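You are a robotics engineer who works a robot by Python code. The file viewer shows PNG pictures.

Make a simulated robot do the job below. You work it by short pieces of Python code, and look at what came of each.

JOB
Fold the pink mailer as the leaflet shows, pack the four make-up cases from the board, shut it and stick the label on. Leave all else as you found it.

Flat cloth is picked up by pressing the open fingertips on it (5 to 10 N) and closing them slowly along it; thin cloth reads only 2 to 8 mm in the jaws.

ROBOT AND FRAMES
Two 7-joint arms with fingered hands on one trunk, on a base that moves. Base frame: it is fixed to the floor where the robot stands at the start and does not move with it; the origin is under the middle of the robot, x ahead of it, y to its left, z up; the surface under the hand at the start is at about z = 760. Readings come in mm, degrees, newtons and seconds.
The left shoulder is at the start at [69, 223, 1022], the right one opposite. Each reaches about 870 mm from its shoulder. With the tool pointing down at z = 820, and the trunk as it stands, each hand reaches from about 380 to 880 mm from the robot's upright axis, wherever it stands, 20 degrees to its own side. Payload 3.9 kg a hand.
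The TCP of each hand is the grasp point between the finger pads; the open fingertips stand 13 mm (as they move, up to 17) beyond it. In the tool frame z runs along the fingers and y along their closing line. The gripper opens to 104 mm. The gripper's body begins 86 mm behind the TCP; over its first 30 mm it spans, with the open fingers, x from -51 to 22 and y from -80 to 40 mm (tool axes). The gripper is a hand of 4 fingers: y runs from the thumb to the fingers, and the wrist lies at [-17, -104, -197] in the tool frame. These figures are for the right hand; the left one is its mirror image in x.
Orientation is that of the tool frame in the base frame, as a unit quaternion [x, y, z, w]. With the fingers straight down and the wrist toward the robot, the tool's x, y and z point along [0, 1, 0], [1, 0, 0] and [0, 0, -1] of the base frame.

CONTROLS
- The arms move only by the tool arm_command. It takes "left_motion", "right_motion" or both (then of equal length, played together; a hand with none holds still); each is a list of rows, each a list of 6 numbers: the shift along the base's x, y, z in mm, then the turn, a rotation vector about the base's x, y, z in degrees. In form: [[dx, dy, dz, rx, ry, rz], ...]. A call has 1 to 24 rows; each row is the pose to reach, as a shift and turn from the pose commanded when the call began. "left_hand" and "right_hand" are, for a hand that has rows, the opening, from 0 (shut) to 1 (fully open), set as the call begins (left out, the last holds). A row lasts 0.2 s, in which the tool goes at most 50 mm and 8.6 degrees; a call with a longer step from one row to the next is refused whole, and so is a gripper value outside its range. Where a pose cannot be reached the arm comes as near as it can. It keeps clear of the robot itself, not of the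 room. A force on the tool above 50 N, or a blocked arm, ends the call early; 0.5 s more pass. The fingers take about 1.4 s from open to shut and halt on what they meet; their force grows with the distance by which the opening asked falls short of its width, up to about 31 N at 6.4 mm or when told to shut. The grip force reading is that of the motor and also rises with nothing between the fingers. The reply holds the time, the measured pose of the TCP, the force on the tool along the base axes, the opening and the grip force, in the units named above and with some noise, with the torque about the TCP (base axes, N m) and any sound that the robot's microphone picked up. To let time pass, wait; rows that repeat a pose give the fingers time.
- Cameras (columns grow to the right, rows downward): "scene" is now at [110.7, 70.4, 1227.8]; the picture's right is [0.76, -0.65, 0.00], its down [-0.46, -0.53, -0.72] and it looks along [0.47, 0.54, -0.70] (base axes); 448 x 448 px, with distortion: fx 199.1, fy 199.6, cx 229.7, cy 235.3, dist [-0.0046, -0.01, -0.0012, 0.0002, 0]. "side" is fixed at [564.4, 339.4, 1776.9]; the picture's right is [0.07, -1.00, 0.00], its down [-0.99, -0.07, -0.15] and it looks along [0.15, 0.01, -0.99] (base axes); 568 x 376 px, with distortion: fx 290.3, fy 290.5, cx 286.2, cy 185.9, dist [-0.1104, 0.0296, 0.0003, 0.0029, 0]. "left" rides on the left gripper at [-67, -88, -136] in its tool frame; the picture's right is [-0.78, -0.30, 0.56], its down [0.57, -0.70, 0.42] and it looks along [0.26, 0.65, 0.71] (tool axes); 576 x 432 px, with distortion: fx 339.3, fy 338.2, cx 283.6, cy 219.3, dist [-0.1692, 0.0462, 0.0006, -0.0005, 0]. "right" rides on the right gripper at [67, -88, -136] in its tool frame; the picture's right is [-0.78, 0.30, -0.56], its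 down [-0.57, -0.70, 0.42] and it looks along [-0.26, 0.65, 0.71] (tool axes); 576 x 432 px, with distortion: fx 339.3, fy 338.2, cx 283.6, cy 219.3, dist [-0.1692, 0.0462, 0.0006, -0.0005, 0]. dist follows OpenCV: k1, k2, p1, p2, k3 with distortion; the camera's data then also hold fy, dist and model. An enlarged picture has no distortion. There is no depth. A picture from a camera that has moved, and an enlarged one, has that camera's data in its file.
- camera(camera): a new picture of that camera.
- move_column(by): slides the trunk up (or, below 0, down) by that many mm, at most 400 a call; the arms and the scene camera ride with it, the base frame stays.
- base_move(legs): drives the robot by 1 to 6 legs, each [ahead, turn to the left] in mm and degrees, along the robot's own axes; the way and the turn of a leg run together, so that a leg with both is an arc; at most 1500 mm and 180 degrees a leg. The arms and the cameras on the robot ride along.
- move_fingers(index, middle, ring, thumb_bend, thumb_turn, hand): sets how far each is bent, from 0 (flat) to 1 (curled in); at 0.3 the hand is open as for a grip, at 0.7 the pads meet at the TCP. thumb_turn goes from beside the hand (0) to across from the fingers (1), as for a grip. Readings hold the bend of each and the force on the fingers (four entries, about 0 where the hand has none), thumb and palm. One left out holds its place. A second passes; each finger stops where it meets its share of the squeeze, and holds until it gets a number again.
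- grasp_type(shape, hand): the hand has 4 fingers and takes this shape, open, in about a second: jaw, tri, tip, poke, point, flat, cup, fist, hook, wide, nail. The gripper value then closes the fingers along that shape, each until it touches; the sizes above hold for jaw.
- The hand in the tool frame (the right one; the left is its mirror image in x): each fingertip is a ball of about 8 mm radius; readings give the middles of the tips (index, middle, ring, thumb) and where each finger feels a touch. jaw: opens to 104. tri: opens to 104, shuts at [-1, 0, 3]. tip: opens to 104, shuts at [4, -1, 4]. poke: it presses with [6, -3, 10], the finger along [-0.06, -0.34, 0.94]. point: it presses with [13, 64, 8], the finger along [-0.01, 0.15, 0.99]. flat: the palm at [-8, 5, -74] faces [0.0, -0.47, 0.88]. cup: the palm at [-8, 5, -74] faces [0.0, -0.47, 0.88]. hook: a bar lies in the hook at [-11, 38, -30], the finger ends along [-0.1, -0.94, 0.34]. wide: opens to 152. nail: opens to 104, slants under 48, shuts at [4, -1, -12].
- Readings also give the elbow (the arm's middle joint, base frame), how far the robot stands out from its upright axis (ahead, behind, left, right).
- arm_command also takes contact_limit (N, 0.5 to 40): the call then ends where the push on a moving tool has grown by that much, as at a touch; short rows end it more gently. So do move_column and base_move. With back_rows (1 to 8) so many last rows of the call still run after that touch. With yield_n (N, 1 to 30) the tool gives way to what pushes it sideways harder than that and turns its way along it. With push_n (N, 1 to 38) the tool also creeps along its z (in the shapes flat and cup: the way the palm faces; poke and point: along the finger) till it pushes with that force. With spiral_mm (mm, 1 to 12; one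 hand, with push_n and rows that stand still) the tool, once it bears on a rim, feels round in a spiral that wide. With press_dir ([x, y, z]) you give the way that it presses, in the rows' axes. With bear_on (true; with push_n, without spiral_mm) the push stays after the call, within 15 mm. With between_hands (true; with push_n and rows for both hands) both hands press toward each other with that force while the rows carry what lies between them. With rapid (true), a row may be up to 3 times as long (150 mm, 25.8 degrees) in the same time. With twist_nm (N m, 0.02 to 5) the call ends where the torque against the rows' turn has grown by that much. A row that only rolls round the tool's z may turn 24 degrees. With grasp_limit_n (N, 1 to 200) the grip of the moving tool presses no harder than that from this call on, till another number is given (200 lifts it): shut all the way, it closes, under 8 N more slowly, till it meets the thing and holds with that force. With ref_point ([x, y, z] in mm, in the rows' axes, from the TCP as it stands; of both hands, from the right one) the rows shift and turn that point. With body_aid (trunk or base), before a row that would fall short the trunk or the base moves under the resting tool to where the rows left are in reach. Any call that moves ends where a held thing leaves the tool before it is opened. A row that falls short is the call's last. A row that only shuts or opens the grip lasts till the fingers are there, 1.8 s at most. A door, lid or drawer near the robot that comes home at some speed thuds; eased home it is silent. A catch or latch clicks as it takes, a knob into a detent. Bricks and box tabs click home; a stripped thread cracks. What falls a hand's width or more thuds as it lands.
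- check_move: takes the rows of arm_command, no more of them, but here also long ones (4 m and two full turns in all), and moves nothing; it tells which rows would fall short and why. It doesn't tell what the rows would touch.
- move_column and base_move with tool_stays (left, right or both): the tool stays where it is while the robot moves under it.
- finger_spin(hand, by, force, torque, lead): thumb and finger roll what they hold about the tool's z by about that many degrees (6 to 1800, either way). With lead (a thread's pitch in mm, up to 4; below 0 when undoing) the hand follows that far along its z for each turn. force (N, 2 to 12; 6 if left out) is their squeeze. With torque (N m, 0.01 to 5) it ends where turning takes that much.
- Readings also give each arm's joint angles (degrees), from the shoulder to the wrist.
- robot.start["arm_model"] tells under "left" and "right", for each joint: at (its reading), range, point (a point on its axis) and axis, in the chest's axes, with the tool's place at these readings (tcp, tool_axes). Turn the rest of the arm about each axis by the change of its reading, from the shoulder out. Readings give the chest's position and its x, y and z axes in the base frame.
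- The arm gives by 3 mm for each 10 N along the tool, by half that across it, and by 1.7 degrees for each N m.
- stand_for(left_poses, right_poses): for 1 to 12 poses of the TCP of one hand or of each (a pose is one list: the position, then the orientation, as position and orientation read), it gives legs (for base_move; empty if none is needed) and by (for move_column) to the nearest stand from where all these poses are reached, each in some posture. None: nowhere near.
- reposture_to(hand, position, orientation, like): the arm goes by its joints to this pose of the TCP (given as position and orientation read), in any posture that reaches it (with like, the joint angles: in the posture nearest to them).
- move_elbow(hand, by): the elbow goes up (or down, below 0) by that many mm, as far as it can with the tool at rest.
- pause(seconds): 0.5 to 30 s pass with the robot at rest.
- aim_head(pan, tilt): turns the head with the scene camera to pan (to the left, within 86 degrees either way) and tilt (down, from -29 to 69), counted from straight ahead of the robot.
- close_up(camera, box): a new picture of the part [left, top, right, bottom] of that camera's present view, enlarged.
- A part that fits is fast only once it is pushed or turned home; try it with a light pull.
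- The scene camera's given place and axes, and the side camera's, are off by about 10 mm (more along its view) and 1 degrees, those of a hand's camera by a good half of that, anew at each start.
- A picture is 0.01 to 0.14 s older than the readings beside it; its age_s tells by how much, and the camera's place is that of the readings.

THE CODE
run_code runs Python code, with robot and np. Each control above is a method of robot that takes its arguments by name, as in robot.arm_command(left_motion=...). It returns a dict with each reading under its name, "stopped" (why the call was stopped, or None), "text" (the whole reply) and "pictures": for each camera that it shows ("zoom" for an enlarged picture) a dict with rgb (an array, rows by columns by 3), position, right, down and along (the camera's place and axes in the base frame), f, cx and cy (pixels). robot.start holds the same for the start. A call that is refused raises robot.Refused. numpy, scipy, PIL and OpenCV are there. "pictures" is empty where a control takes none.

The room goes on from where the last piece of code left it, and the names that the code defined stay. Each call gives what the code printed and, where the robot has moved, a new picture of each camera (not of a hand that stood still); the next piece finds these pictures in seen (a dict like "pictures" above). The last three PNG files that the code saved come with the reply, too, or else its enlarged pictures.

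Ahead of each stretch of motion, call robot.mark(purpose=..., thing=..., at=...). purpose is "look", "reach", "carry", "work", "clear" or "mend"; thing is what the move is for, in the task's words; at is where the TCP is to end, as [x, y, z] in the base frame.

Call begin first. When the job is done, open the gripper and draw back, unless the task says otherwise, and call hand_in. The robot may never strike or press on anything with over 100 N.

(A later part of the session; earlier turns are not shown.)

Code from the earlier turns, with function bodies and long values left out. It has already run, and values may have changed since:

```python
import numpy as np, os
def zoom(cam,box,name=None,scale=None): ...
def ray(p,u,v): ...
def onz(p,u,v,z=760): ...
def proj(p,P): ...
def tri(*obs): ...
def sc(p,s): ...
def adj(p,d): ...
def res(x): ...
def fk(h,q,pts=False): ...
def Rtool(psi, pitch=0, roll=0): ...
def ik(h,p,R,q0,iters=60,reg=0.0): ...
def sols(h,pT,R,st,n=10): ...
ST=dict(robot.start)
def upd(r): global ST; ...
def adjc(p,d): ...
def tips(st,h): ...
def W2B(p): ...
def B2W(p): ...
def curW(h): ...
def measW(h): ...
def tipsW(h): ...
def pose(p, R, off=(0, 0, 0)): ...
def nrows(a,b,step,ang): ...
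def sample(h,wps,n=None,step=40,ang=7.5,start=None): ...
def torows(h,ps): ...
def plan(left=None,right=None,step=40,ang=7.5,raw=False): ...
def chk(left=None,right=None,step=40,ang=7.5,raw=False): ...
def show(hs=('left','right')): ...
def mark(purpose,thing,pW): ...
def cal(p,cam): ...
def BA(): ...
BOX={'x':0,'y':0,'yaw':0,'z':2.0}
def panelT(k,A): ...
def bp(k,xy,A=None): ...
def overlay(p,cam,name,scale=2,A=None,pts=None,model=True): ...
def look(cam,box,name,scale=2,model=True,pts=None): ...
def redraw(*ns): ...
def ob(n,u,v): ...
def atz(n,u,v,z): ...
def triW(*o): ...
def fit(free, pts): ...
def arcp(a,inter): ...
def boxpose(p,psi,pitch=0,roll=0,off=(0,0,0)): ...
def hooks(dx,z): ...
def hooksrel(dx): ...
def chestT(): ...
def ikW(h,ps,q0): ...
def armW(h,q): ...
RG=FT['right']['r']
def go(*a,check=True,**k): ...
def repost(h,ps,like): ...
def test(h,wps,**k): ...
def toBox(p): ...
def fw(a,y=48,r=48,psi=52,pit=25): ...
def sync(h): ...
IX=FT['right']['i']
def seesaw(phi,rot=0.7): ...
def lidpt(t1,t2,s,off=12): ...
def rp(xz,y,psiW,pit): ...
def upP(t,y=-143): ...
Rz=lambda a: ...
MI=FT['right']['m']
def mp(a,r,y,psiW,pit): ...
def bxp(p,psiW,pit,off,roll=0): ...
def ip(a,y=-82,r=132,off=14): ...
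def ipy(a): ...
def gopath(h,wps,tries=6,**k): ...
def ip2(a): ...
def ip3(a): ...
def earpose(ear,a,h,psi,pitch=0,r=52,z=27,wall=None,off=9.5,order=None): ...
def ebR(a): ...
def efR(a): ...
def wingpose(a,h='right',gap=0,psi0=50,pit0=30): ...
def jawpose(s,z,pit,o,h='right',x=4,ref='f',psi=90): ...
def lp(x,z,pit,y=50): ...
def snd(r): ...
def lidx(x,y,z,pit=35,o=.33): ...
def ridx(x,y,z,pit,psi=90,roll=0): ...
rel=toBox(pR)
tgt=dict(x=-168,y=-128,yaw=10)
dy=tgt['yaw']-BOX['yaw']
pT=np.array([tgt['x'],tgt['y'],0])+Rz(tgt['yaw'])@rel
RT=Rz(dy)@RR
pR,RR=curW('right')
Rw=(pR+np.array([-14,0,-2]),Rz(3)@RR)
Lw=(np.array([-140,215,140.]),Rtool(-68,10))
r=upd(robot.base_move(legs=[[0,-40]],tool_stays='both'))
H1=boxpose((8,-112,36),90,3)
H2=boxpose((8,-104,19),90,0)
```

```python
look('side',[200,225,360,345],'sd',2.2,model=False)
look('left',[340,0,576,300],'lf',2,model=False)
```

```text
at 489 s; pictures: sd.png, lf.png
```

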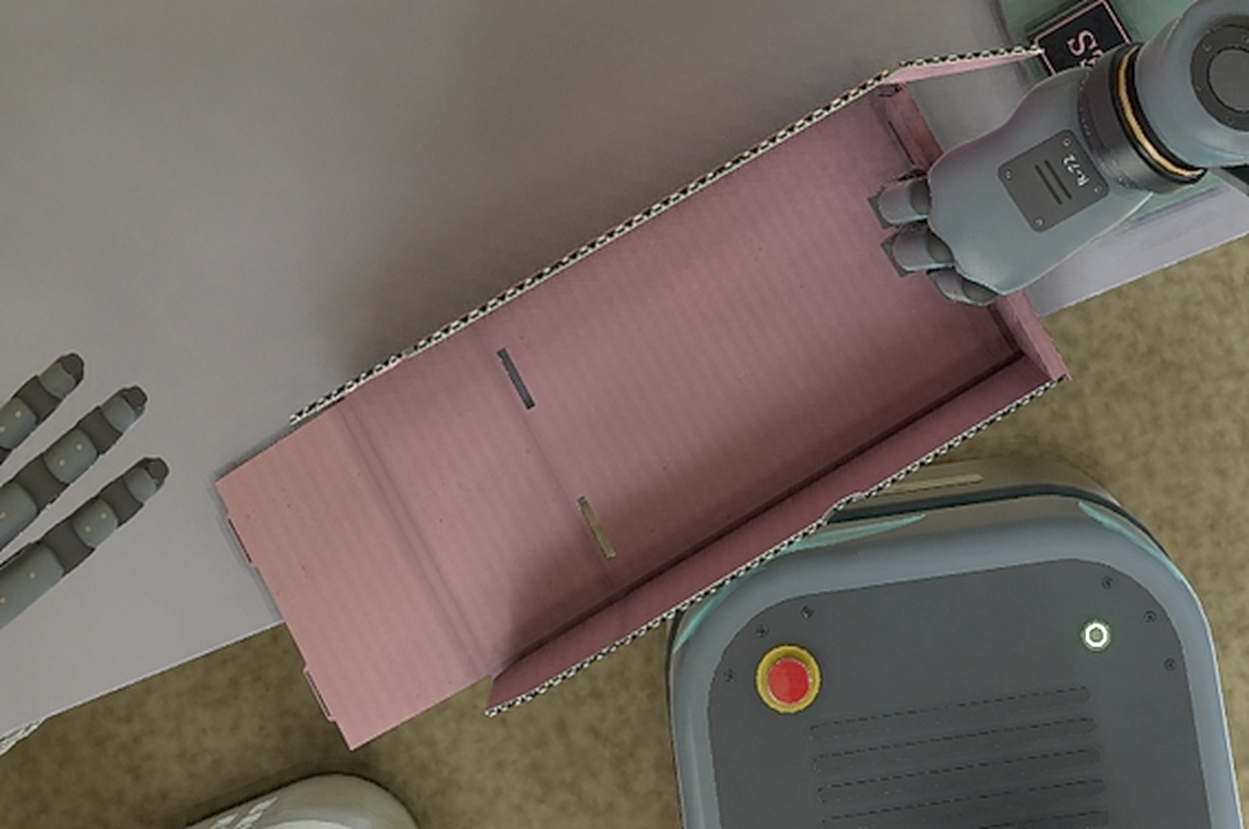

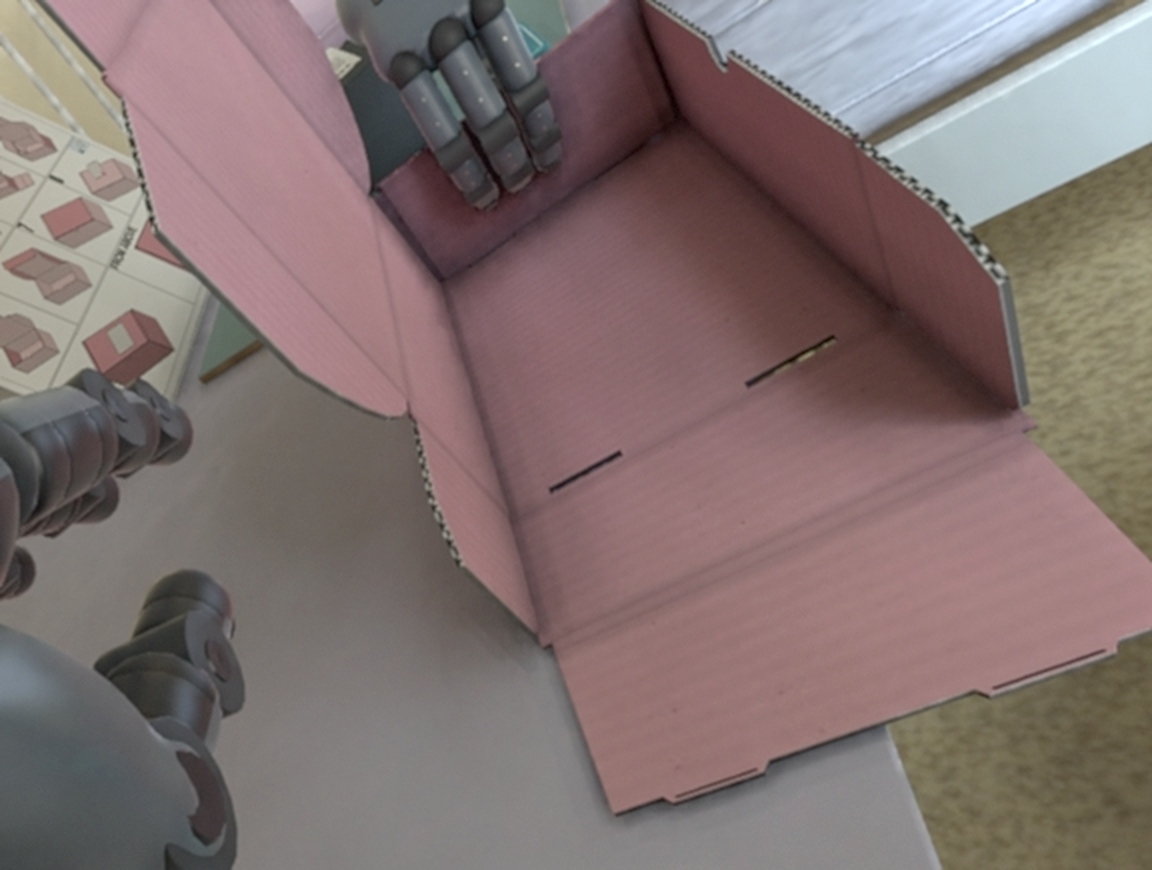

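```python
P={'wing back':(('sd',217,484),('sc',147,668),('lf',615,812)),
'wing front':(('sd',352,749),('sc',141,909)),
'slot back':(('sd',517,378),('sc',425,636),('lf',586,472)),
'slot front':(('sd',597,527),('lf',791,361)),
'ebL tip':(('sc',257,563),('lf',460,564)),
'efL tip':(('sd',488,714),('sc',269,828),('lf',1005,277)),
'notch':(('sd',842,507),('sc',652,699),('lf',724,68)),
'R top front':(('sd',1068,378),('sc',875,625)),
'flapL tip':(('sd',291,421),('sc',195,373),('lf',156,226)),
'R in bottom front':(('sd',1022,351),('lf',680,118)),
}
for k,v in P.items():
    t=triW(*v);print(k,toBox(t[0]),t[1])
```

```text
wing back [ 72.1 272.    6. ] [1.1 1.2 0.9]
wing front [-73.1 271.1   6.1] [0.6 0.6]
slot back [ 42.6 115.1   3.1] [0.8 1.1 1. ]
slot front [-41.4 114.    1.9] [0. 0.]
ebL tip [ 85.8 193.   57.8] [1.2 1.2]
efL tip [-78.  192.1  57. ] [0.7 0.5 0.4]
notch [-76.1  -1.6  64.5] [1.5 0.6 1.1]
R top front [ -77.2 -125.9   74. ] [0.4 0.4]
flapL tip [ 97.6 173.6 198.7] [0.5 0.8 1.1]
R in bottom front [ -73.3 -118.3    3.1] [0.5 0.5]
at 489 s; pictures: none, as the robot has not moved
```

```python
H1=boxpose((8,-119,36),90,4);H2=boxpose((8,-108,22),90,0)
IXL=IX*np.array([-1,1,1]);MIL=MI*np.array([-1,1,1]);RGL=RG*np.array([-1,1,1])
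BOX.update(back=84,lid=2,front=91,ebL=0,efL=0)
def ebL(a): return earpose('ebL',a,'left',-np.interp(a,[0,60,120],[97,97,90])+BOX['yaw'],0,z=np.interp(a,[0,20,90],[30,27,28]),wall=85,r=np.interp(a,[0,90],[52,54]))
e0=ebL(0);Lw=[(e0[0]+np.array([12,45,45]),e0[1]),(e0[0]+np.array([14,6,4]),e0[1])]
print(test('left',Lw+[ebL(a) for a in range(0,141,10)]))
mark('work','hold the mailer floor down',H2[0])
r=go(right=[curW('right'),H1],raw=True,right_hand=1.0,quiet=True)
r=go(right=[H2],left=Lw,step=25)
r=go(right=[H2]*8,raw=True,push_n=26,press_dir=[0,0,-1],bear_on=True)
print([toBox(t) for t in tipsW('right')],[toBox(t) for t in tipsW('left')])
look('side',[200,225,360,345],'sd',2)
```

```text
every row is in reach
left W [-97.5 166.5   9.3] cmd [-98.3 164.7   9.8] F [-1.2 -0.8  0.2] w 46.2 ff [0.0, 0.0, 0.0, 0.0, 0.1, 0.1] q [  70.   81. -122.   70.   -6.   54.   56.] elb [-361.9  270.4  417.5]
   tipsW [[-110.9, 69.1, 33.6], [-81.1, 61.8, 28.3], [-54.2, 71.4, 32.7], [-107.3, 130.5, 36.7]] bend [0.0, 0.0, 0.0, 0.98, 1.0]
right W [-160.8 -226.2   23.1] cmd [-161.  -227.2   22. ] F [ 0.   0.1 -0.5] w 96.5 ff [0.0, 0.0, 0.0, 0.0, 0.0, 0.1] q [ 73.  34. -94.  63. -45.  55.  89.] elb [-389.9 -509.1  339.2]
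   tipsW [[-182.1, -170.2, 20.9], [-159.8, -165.3, 19.0], [-136.4, -160.7, 22.6], [-150.9, -285.5, 22.4]] bend [0.3, 0.3, 0.3, 0.36, 0.98]
>> ['left_mean force: [-0.06, -0.02, -0.17]', 'right_mean force: [0.58, -3.98, 15.53]', 'right_still pressing with: 26', 'right_touch: [-, [-7.9, 63.4, 11.7], -, [-0.3, -60.7, 9.4]]']
right W [-160.3 -226.9   11.5] cmd [-160.3 -226.9   11.5] F [-2.5 -7.5 25.9] w 95.3 ff [0.0, 25.3, 0.0, 0.0, 0.6, 0.0] q [ 70.  32. -93.  60. -44.  55.  85.] elb [-396.4 -511.8  325.1]
   tipsW [[-181.5, -170.8, 11.9], [-159.2, -165.9, 10.5], [-135.8, -161.4, 14.4], [-150.3, -286.1, 7.9]] bend [0.3, 0.3, 0.3, 0.37, 0.98]
[array([ -2.8, -49. ,  11.9]), array([ 20. , -47.9,  10.5]), array([ 43.8, -47.4,  14.4]), array([   8.7, -167.9,    7.9])] [array([105. , 173.5,  35.2]), array([133.2, 161.4,  30. ]), array([161.3, 166.4,  34.4]), array([118.7, 233.5,  38.3])]
at 501 s; pictures: scene, right, left, side, sd.png
```

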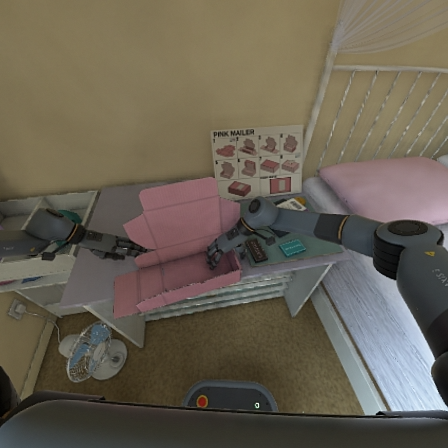

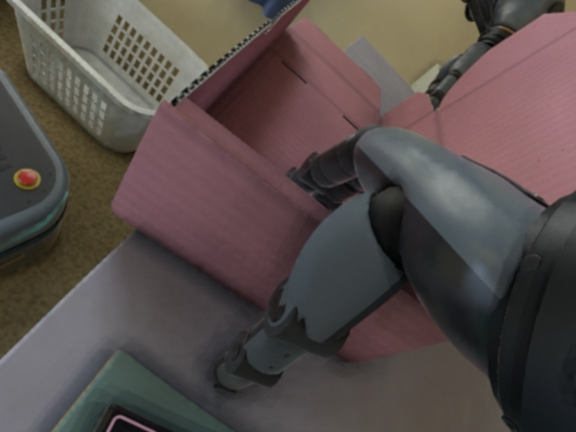

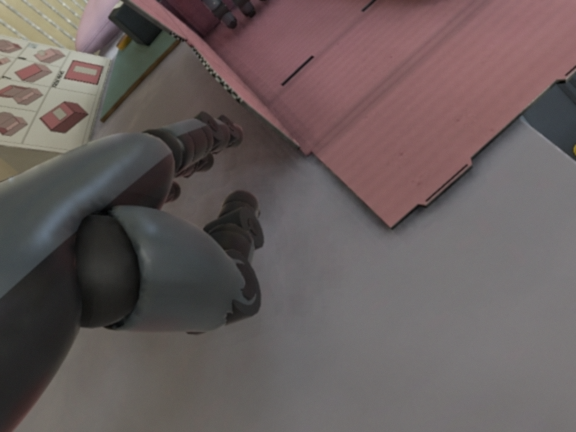

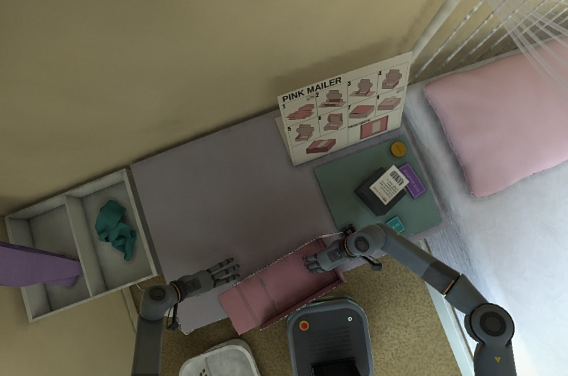

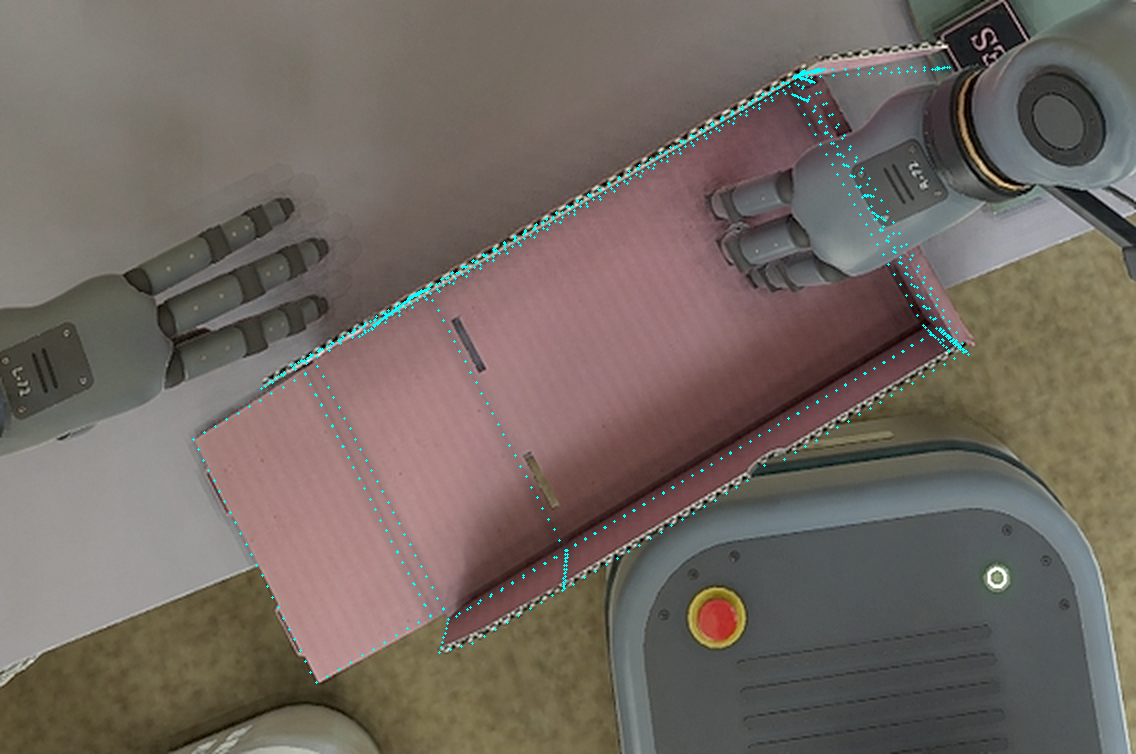

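```python
sync('left')
wps=[ebL(a) for a in list(range(0,131,10))+[136,141]]
mark('work','back left ear of the mailer',wps[-1][0])
r=gopath('left',wps,step=11)
BOX['ebL']=141
print([toBox(t) for t in tipsW('left')])
look('side',[200,225,360,345],'sd',2)
def efL(a): return earpose('efL',a,'left',-np.interp(a,[0,40,100],[104,100,90])+BOX['yaw'],0,z=28,r=np.interp(a,[0,40,90],[56,52,54]),wall=91)
W_=[boxpose((18,150,32),-94,0,0,RGL),boxpose((-20,216,40),-100,0,0,RGL),boxpose((-70,224,36),-104,0,0,RGL),boxpose((-104,220,30),-104,0,0,RGL),boxpose((-104,184,28),-104,0,0,RGL)]
print(test('left',W_+[efL(a) for a in range(0,141,10)]))
```

```text
>> ['left_touch: [-, -, [44.2, 104.9, -22.9], -]', 'right_still pressing with: 26', 'right_touch: [-, [-8.3, 62.3, 12.2], -, [3.9, -62.4, 8.5]]']
left W [-214.8   57.9    3.3] cmd [-215.2   56.1    4. ] F [-0.3  0.7  0.3] w 46.1 ff [0.0, 0.0, 0.7, 0.1, 0.0, 0.1] q [  70.   94. -121.  108.  -16.   24.   68.] elb [-414.8  301.9  445.5]
   tipsW [[-214.9, -37.7, 27.4], [-187.3, -44.7, 23.2], [-160.3, -31.1, 27.4], [-220.3, 21.1, 30.8]] bend [0.01, 0.0, 0.0, 0.98, 1.0]
[array([-13.6,  87.8,  27.4]), array([12.5, 76.3, 23.2]), array([41.4, 85.2, 27.4]), array([ -9.1, 146.7,  30.8])]
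every row is in reach
at 510 s; pictures: scene, right, left, side, sd.png
```

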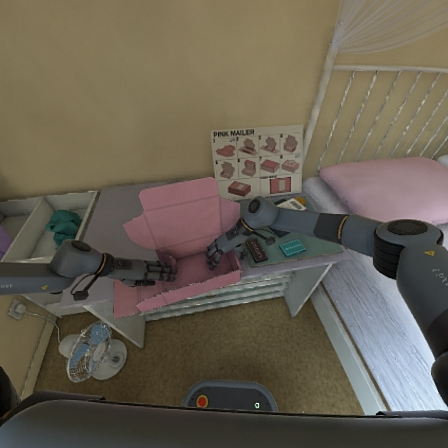

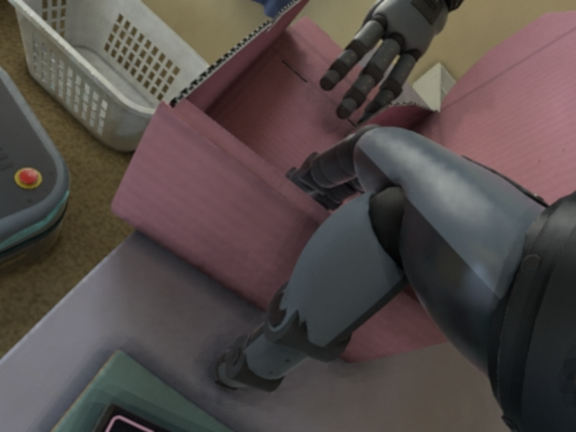

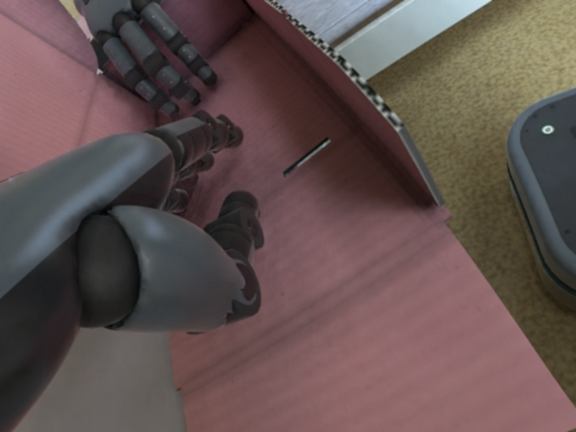

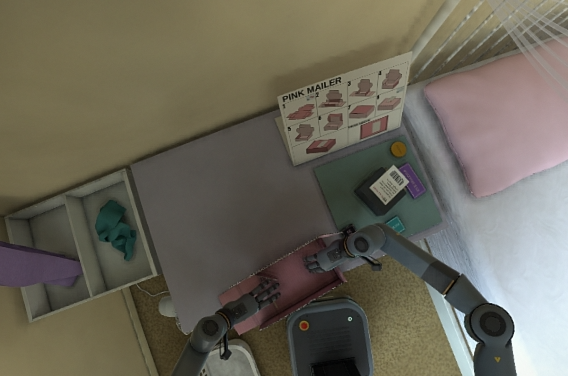

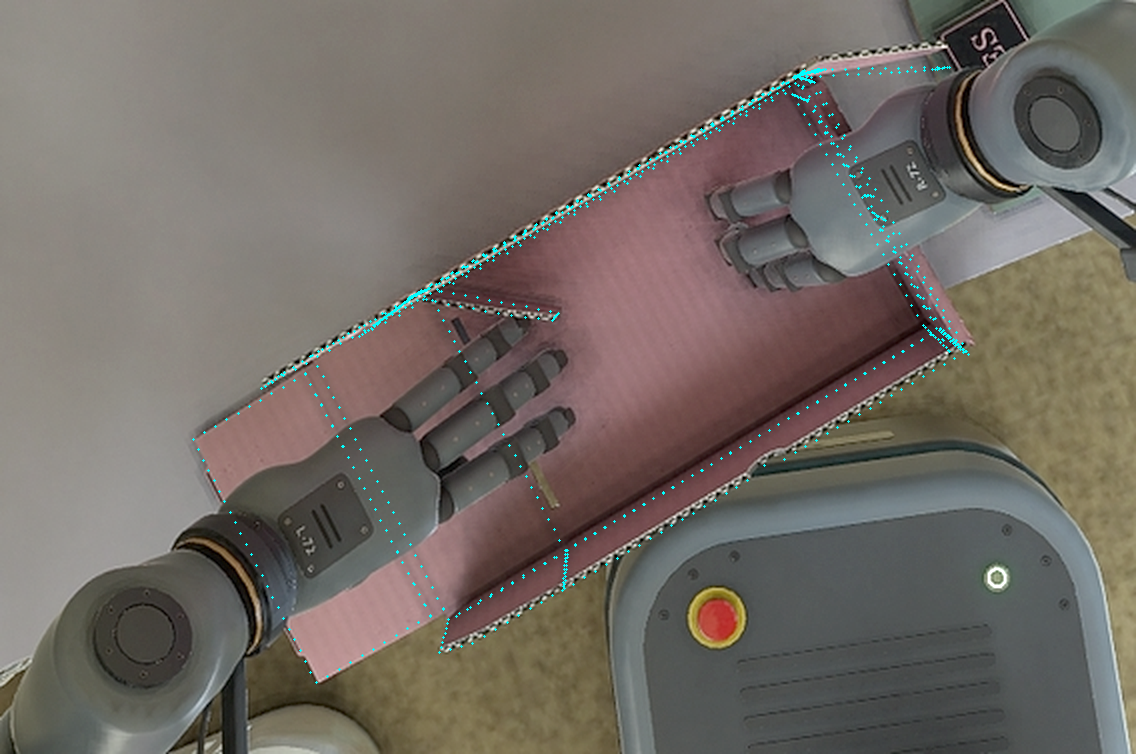

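```python
sync('left')
mark('reach','front left ear of the mailer',W_[-1][0])
r=gopath('left',W_[:4],step=26)
print([toBox(t) for t in tipsW('left')])
wps=[W_[-1]]+[efL(a) for a in list(range(0,131,10))+[136,142]]
mark('work','front left ear of the mailer',wps[-1][0])
r=gopath('left',wps,step=12)
BOX.update(ebL=100,efL=141)
print([toBox(t) for t in tipsW('left')])
look('side',[200,225,360,345],'sd',2)
```

```text
>> ['right_still pressing with: 26', 'right_touch: [-, [-7.5, 62.7, 12.0], -, [4.3, -63.2, 9.1]]']
left W [-358.   176.6    5.6] cmd [-358.1  176.6    6. ] F [ 0.3 -0.1 -0.5] w 45.9 ff [0.1, 0.0, 0.0, 0.1, 0.0, 0.1] q [  59.  117. -124.  115.  -23.   39.   42.] elb [-523.2  324.7  484.1]
   tipsW [[-380.7, 83.6, 28.9], [-355.5, 70.3, 24.5], [-326.5, 76.1, 29.0], [-372.0, 141.9, 32.9]] bend [0.01, 0.0, 0.0, 0.98, 1.0]
[array([-156.8,  235. ,   28.9]), array([-134.1,  217.7,   24.5]), array([-104.6,  218.6,   29. ]), array([-138.5,  291.1,   32.9])]
>> ['left_touch: [[-20.7, 97.9, -16.1], -, -, -]', 'right_still pressing with: 26', 'right_touch: [-, [-7.3, 64.8, 11.9], -, [2.8, -62.1, 9.1]]']
left W [-238.4   50.2    3.9] cmd [-239.2   50.     3.8] F [0.7 1.7 0.7] w 41.4 ff [0.6, 0.0, 0.0, 0.0, 0.0, 0.0] q [  65.   97. -116.  112.  -23.   22.   73.] elb [-428.1  310.2  445. ]
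   tipsW [[-238.3, -41.4, 22.9], [-209.5, -52.4, 23.2], [-184.3, -36.9, 24.1], [-243.5, 13.2, 31.2]] bend [0.06, 0.0, 0.01, 0.98, 1.0]
[array([-37.3,  88.1,  22.9]), array([-10.6,  72.4,  23.2]), array([16.8, 83.5, 24.1]), array([-33.3, 142.7,  31.2])]
at 520 s; pictures: scene, right, left, side, sd.png
```

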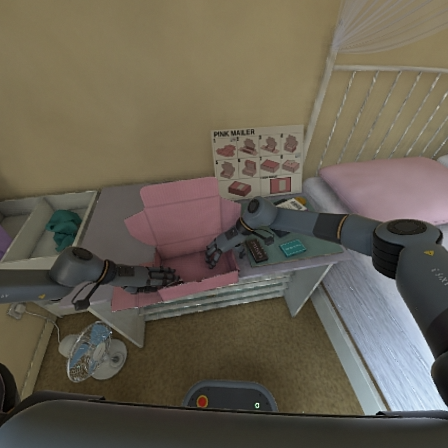

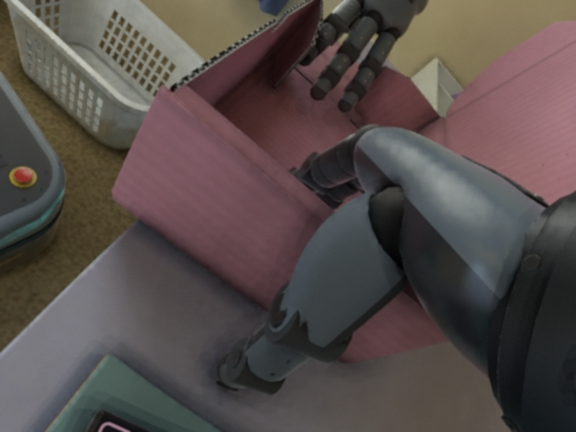

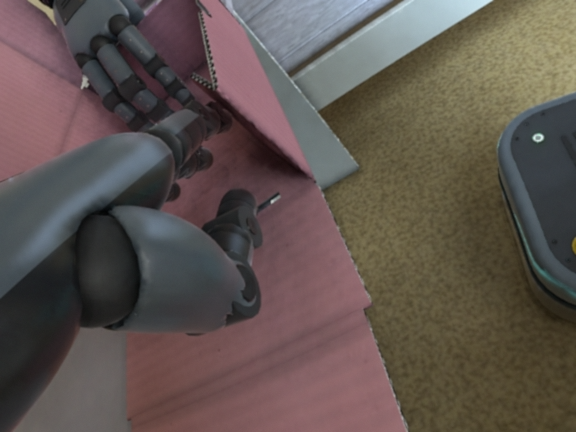

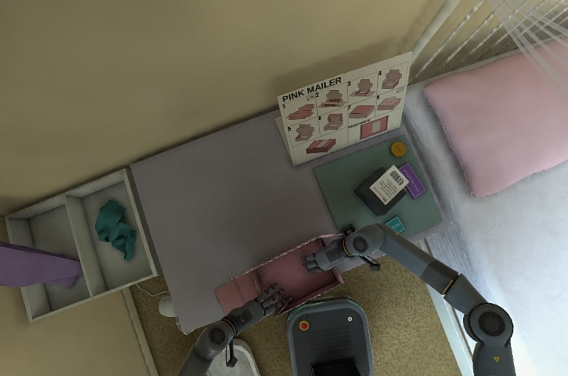

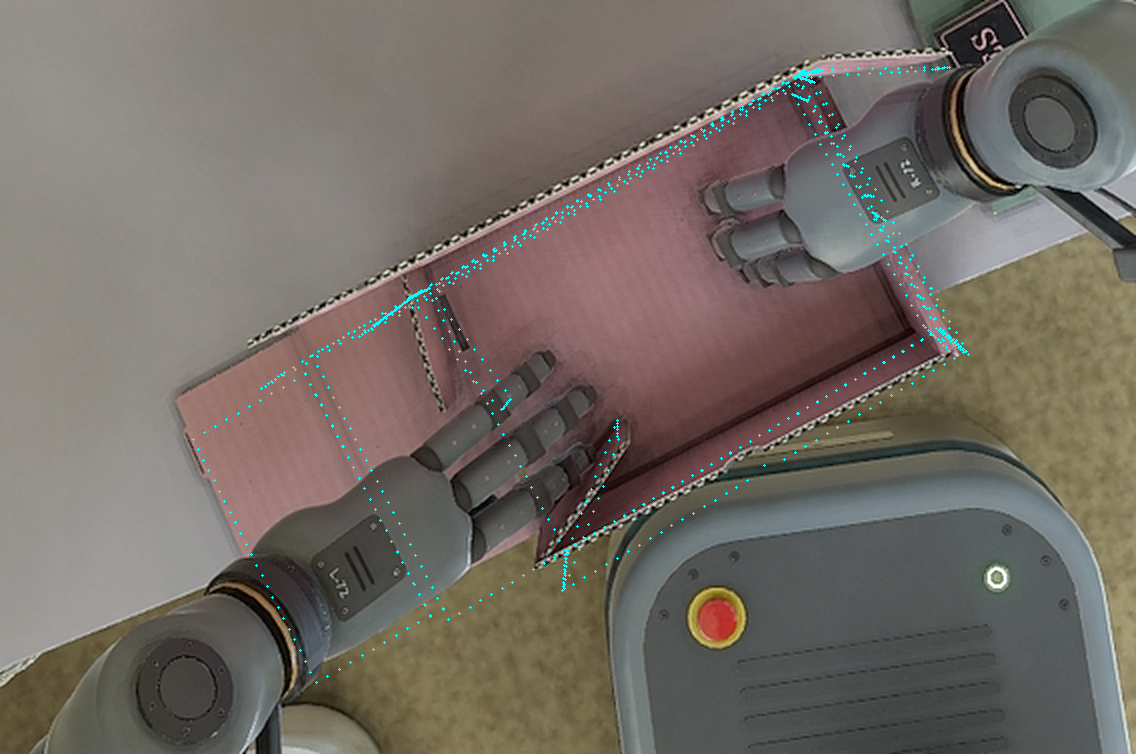

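```python
fit(['x','y','yaw'],[('sd',176,398,'inL',(73.5,274)),('sd',452,322,'base',(42.5,114.5)),('sd',958,350,'sideR',(-78,-195)) if False else ('sd',540,566,'front',(-151,121)),('sd',727,468,'front',(-148,-1.5))])
def wingpose(a,h='left',gap=0,psi0=58,pit0=30,x0=-42):
    sy=-1 if h=='right' else 1
    psi=np.interp(a,[0,15,30,45,60,80],[psi0,psi0+2,psi0+10,78,85,90]);pit=np.interp(a,[0,40,90],[pit0,pit0,26])
    xr=np.interp(a,[0,12,30,45,60,80],[x0,x0,x0+18,0,18,28]);r=np.interp(a,[0,45,90],[92,110,128])
    R=Rz(BOX['yaw'])@Rtool(-sy*psi,pit)
    T=np.array([IX,MI,RG],float)*([1,1,1] if h=='right' else [-1,1,1])
    t=np.radians(a);d=np.array([0,sy*np.cos(t),np.sin(t)]);n=np.array([0,sy*np.sin(t),-np.cos(t)])
    Q=T@(Rz(-BOX['yaw'])@R).T
    P=np.array([0,sy*121.5,2])+d*r-Q[1];P[0]=xr-Q[2][0]
    e=min((P+q-np.array([0,sy*121.5,2]))@n for q in Q)
    P=P+n*(10.5+gap-e)
    return np.array([BOX['x'],BOX['y'],0])+Rz(BOX['yaw'])@P,R
print('desk edge in box x at y=240:',[toBox(np.array([-232-0.0175*yy,yy,0])) for yy in (100,115)])
sync('left')
u=wingpose(0,gap=9);u0=(u[0]+Rz(BOX['yaw'])@np.array([-56,8,0]),u[1])
A_=[boxpose((2,150,34),-92,2,0,RGL),boxpose((-40,215,60),-80,14,0,RGL),boxpose((-102,238,32),-64,26,0,RGL),u0]
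print(toBox(u[0]+u[1]@RGL),u[0]+u[1]@RGL,test('left',A_+[u]+[wingpose(a) for a in range(0,91,10)]))
look('side',[200,225,360,345],'sd',2)
```

```text
{'x': -179.9, 'y': -115.0, 'yaw': 6.0} res mm [2.7 0.3 6.2 8.2]
desk edge in box x at y=240: [array([-31.1, 219.5,   0. ]), array([-29.8, 234.4,   0. ])]
[-42.  238.3 -18.3] [-246.6  117.6  -18.3] every row is in reach
at 523 s; pictures: scene, left, side, sd.png
```

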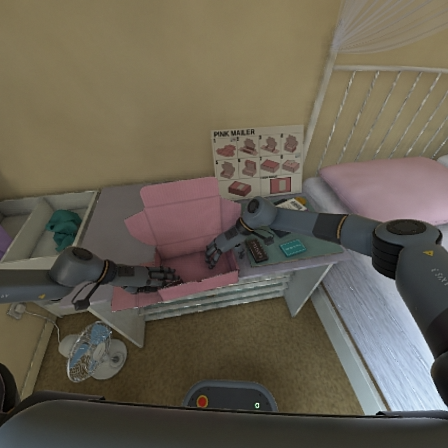

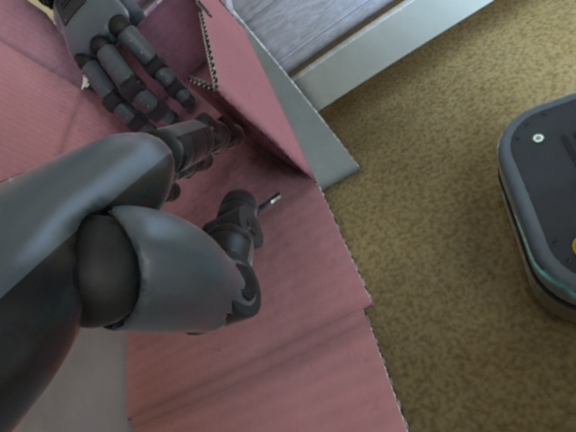

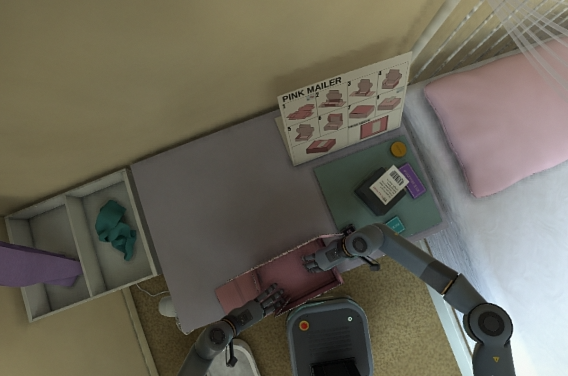

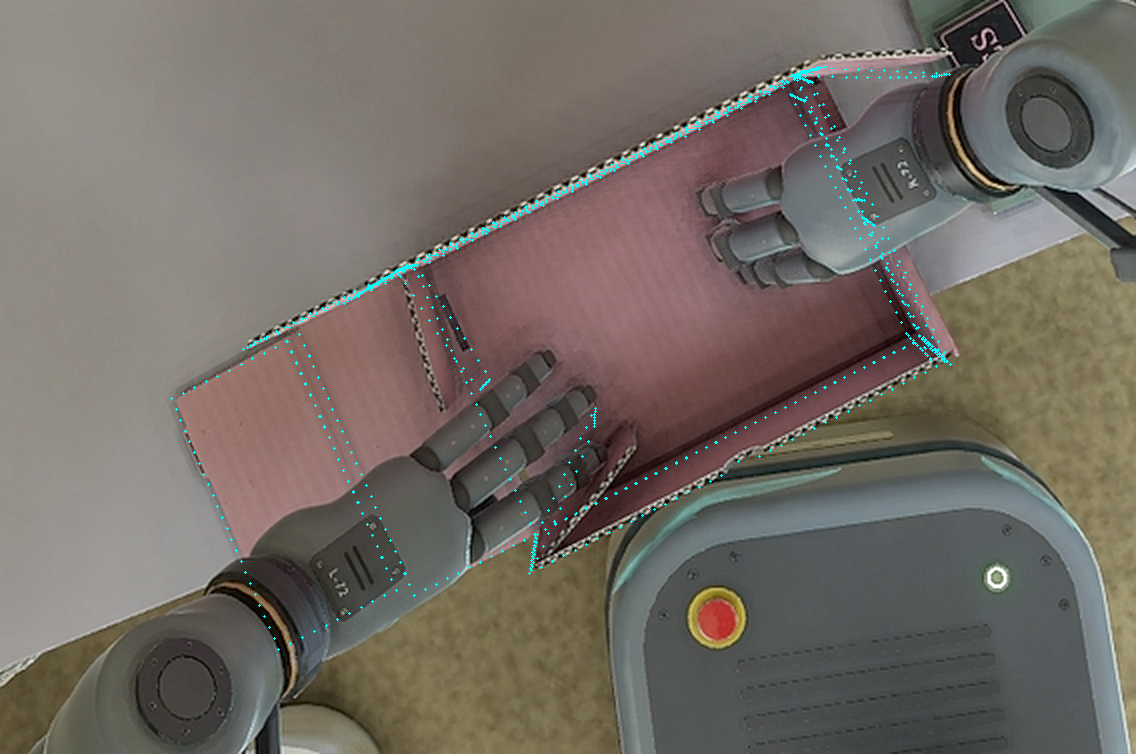

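```python
BOX['y']=-116.5
wingpose.__defaults__=('left',0,58,30,-45)
u=wingpose(0,gap=9);u0=(u[0]+Rz(BOX['yaw'])@np.array([-54,8,0]),u[1])
A_=[boxpose((-2,120,32),-92,1,0,RGL),boxpose((-6,165,38),-90,4,0,RGL),boxpose((-44,218,60),-80,14,0,RGL),boxpose((-104,238,32),-64,26,0,RGL),u0]
mark('reach','left side wall of the mailer',u[0])
r=gopath('left',A_,step=30)
r=go(left=[u],step=14)
print([toBox(t) for t in tipsW('left')])
BOX.update(ebL=80,efL=90)
look('side',[200,225,360,345],'sd',2)
look('scene',[90,200,250,360],'sc',2.3)
```

```text
>> ['right_still pressing with: 26', 'right_touch: [-, [-7.4, 63.5, 11.6], -, [4.1, -63.7, 8.7]]']
left W [-379.3  149.1  -87.5] cmd [-379.2  150.   -87.2] F [-0.6  0.2  0. ] w 46.4 ff [0.1, 0.1, 0.0, 0.1, 0.0, 0.0] q [  26.   92. -121.  112.   65.   62.  -21.] elb [-465.3  329.6  380.2]
   tipsW [[-350.0, 82.6, -18.5], [-321.2, 90.6, -17.3], [-305.1, 115.7, -17.8], [-378.2, 128.5, -46.0]] bend [0.0, 0.0, 0.0, 0.98, 1.0]
>> ['right_still pressing with: 26', 'right_touch: [-, [-7.4, 62.8, 11.9], -, [5.1, -63.1, 9.1]]']
left W [-325.   146.6  -88.9] cmd [-324.6  147.7  -87.2] F [-0.2  0.4  0.3] w 46.4 ff [0.0, 0.1, 0.0, 0.1, 0.1, 0.0] q [  30.   91. -117.  108.   65.   58.  -15.] elb [-454.   326.5  379.7]
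   tipsW [[-295.8, 79.9, -20.1], [-266.9, 87.8, -18.9], [-250.7, 112.9, -19.4], [-323.9, 125.9, -47.5]] bend [0.0, 0.0, 0.0, 0.98, 1.0]
[array([-94.7, 207.4, -20.1]), array([-65.2, 212.3, -18.9]), array([-46.5, 235.5, -19.4]), array([-117.9,  256.2,  -47.5])]
at 532 s; pictures: scene, left, side, sd.png, sc.png
```

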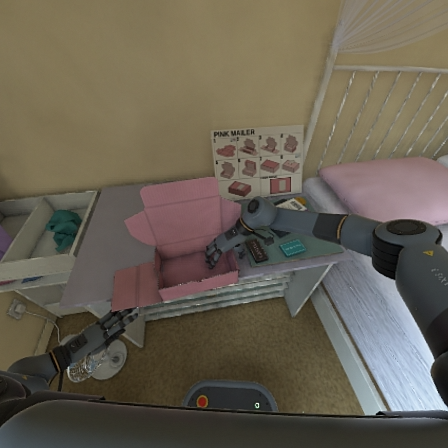

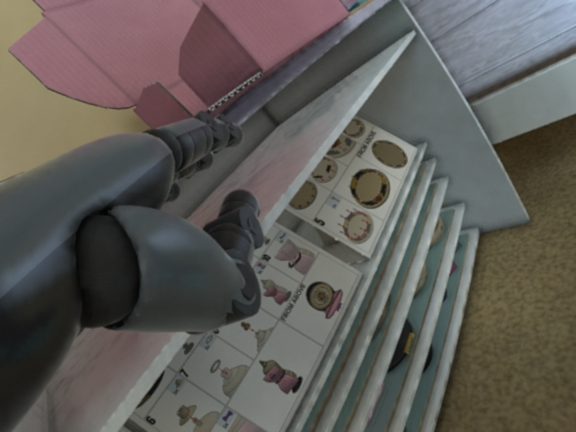

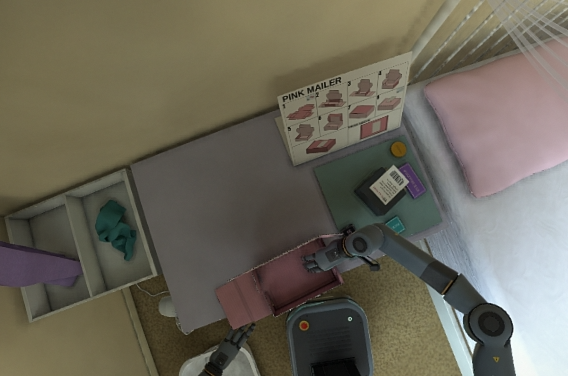

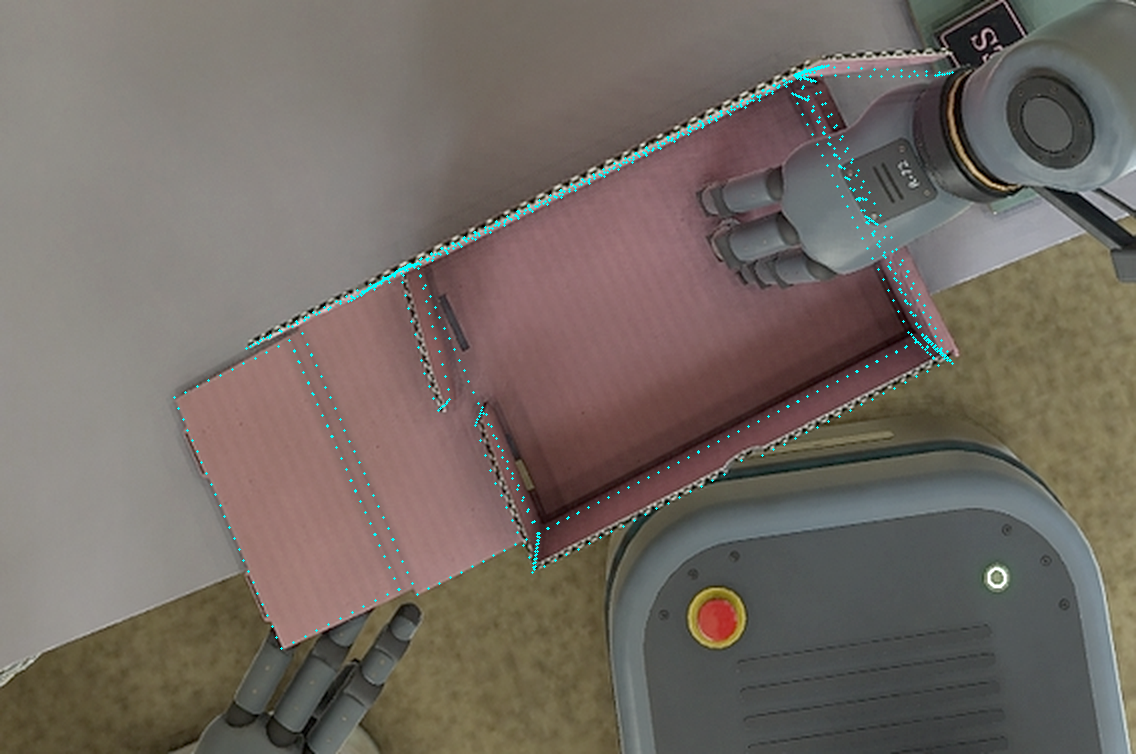

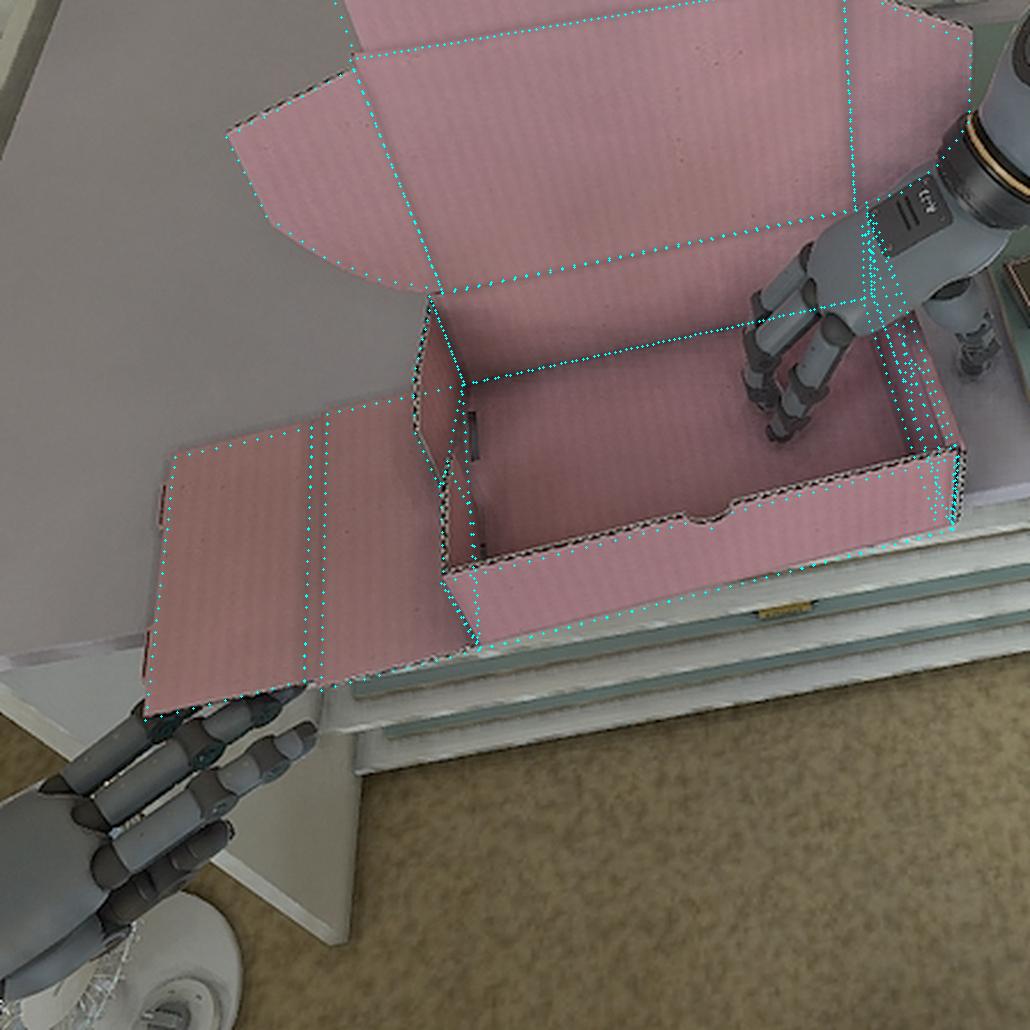

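```python
B_=[wingpose(a) for a in (0,6,12,20,28,36,44,52)]
mark('work','left side wall of the mailer',wingpose(90)[0])
r=gopath('left',B_,step=12)
BOX.update(sideL=52)
look('side',[200,225,360,345],'sd',2)
```

```text
>> ['left_touch: [-, [6.6, 121.8, -29.8], -, -]', 'right_still pressing with: 26', 'right_touch: [-, [-7.3, 62.7, 12.1], -, [4.9, -63.2, 9.1]]']
left W [-250.6  157.2   17.3] cmd [-250.6  158.1   16.1] F [-0.6  0.4 -1. ] w 46.1 ff [0.1, 1.2, 0.1, 0.0, 0.1, 0.1] q [  44.  102. -112.  100.   25.   59.   22.] elb [-463.9  328.1  436.6]
   tipsW [[-248.1, 83.1, 84.7], [-217.3, 77.4, 97.1], [-193.7, 95.7, 83.7], [-256.9, 137.0, 58.4]] bend [0.0, 0.0, 0.0, 0.98, 1.0]
at 537 s; pictures: scene, left, side, sd.png
```

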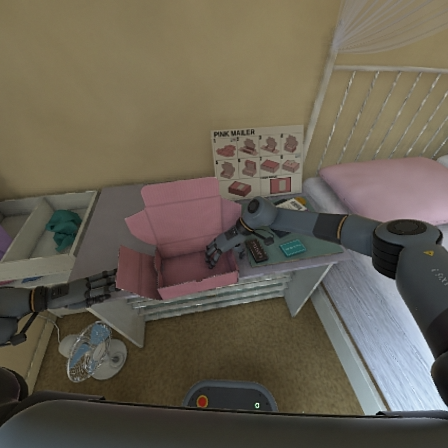

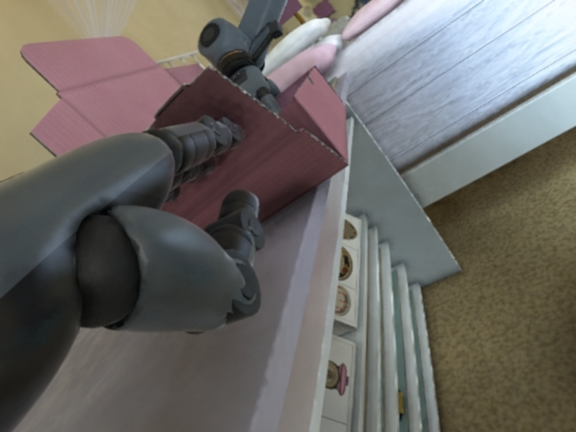

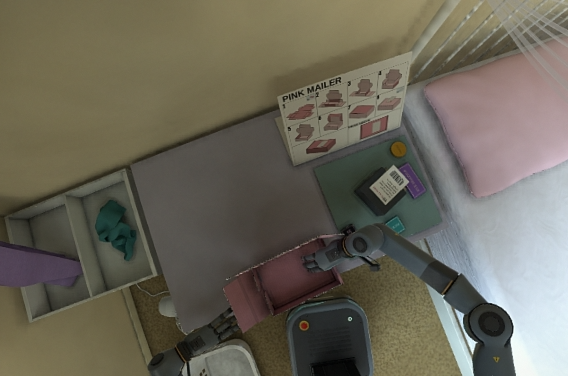

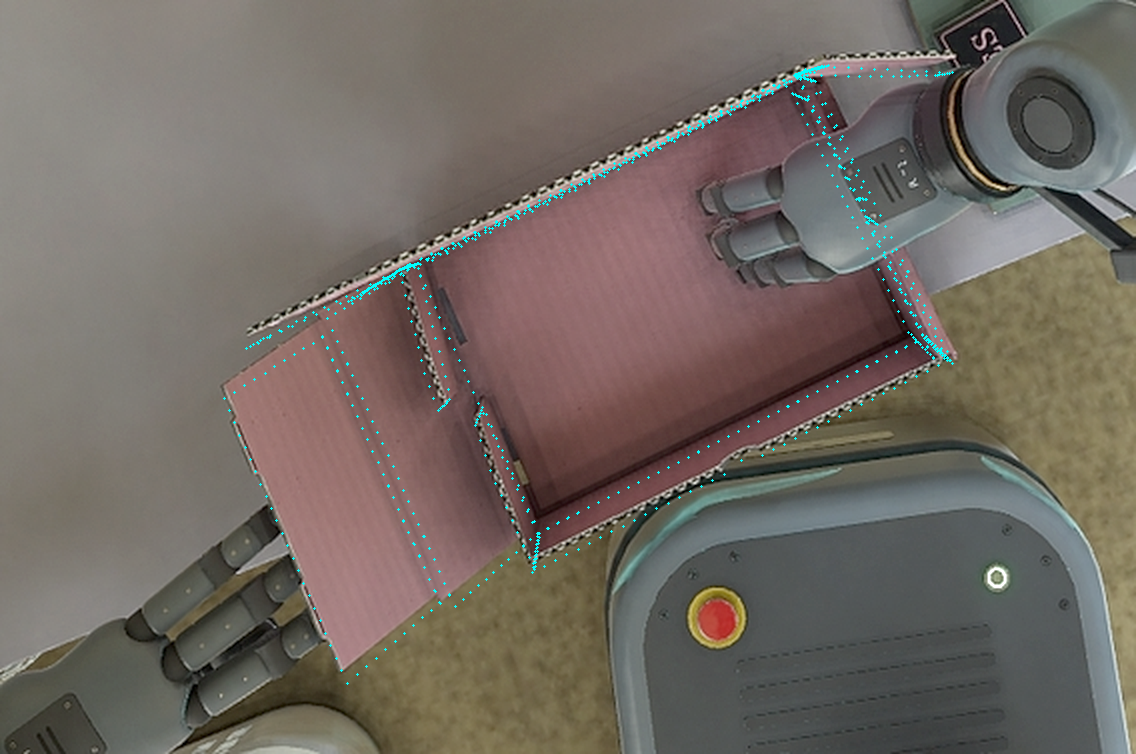

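```python
fit(['x','y','yaw'],[('sd',452,316,'base',(42.5,114.5)),('sd',510,457,'base',(-41.5,114)),('sd',957,355,'base',(-77.2,-125.9,72))])
sync('left')
B_=[wingpose(a,gap=g) for a,g in ((57,4),(63,4),(69,4),(76,3))]
r=gopath('left',B_,step=14)
r=upd(robot.grasp_type(shape='jaw',hand='left'))
sync('left')
jl=lambda s,z,pit,o=.45,**k: jawpose(s,z,pit,o,h='left',**k)
C_=[jl(45,100,30),jl(28,114,34),jl(9,124,36),jl(-5,127,35),jl(-17,126,33)]
print(test('left',C_))
mark('work','left inner wall of the mailer',jl(-19,28,10,.2)[0])
r=gopath('left',C_,step=14,left_hand=.45)
BOX.update(sideL=91,spL=12,inL=15,ebL=90)
print([toBox(t) for t in tipsW('left')])
look('side',[200,225,360,345],'sd',2)
look('right',[200,0,480,210],'rt',2,model=False)
```

```text
{'x': -178.6, 'y': -115.3, 'yaw': 5.0} res mm [0.3 2.1 2.2]
>> ['left_touch: [-, [7.1, 115.9, -21.6], -, -]', 'right_still pressing with: 26', 'right_touch: [-, [-6.5, 62.7, 12.3], -, [4.8, -62.7, 8.7]]']
left W [-214.7  133.6   52.1] cmd [-215.1  132.6   52. ] F [ 0.6  1.1 -1.3] w 46.2 ff [0.0, 1.0, 0.0, 0.0, 0.0, 0.0] q [  50.  100. -109.   96.   13.   61.   34.] elb [-452.3  319.6  437.9]
   tipsW [[-223.9, 57.5, 117.3], [-194.8, 50.5, 120.7], [-168.3, 62.1, 116.7], [-224.3, 115.1, 93.2]] bend [0.0, 0.0, 0.0, 0.98, 1.0]
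every row is in reach
>> ['left_touch: [[-5.1, 32.0, 13.6], [10.9, 34.5, 11.7], -, -]', 'right_still pressing with: 26', 'right_touch: [-, [-6.6, 63.3, 12.6], -, [5.1, -63.0, 8.5]]']
left W [-198.3   17.5  113.1] cmd [-197.2   16.6  112.3] F [-0.6  2.9  1.4] w 45.7 ff [1.2, 0.9, 0.1, 0.1, 0.1, 0.0] q [  58.   99. -105.  109.   14.   50.   41.] elb [-438.6  316.4  444.6]
   tipsW [[-205.3, -10.8, 126.6], [-185.2, -9.5, 126.9], [-164.5, -5.9, 129.5], [-200.6, 43.0, 94.0]] bend [0.53, 0.52, 0.52, 0.51, 1.0]
[array([-17.5, 106.4, 126.6]), array([  2.7, 106. , 126.9]), array([ 23.6, 107.7, 129.5]), array([ -8.2, 159.6,  94. ])]
at 548 s; pictures: scene, left, side, sd.png, rt.png
```

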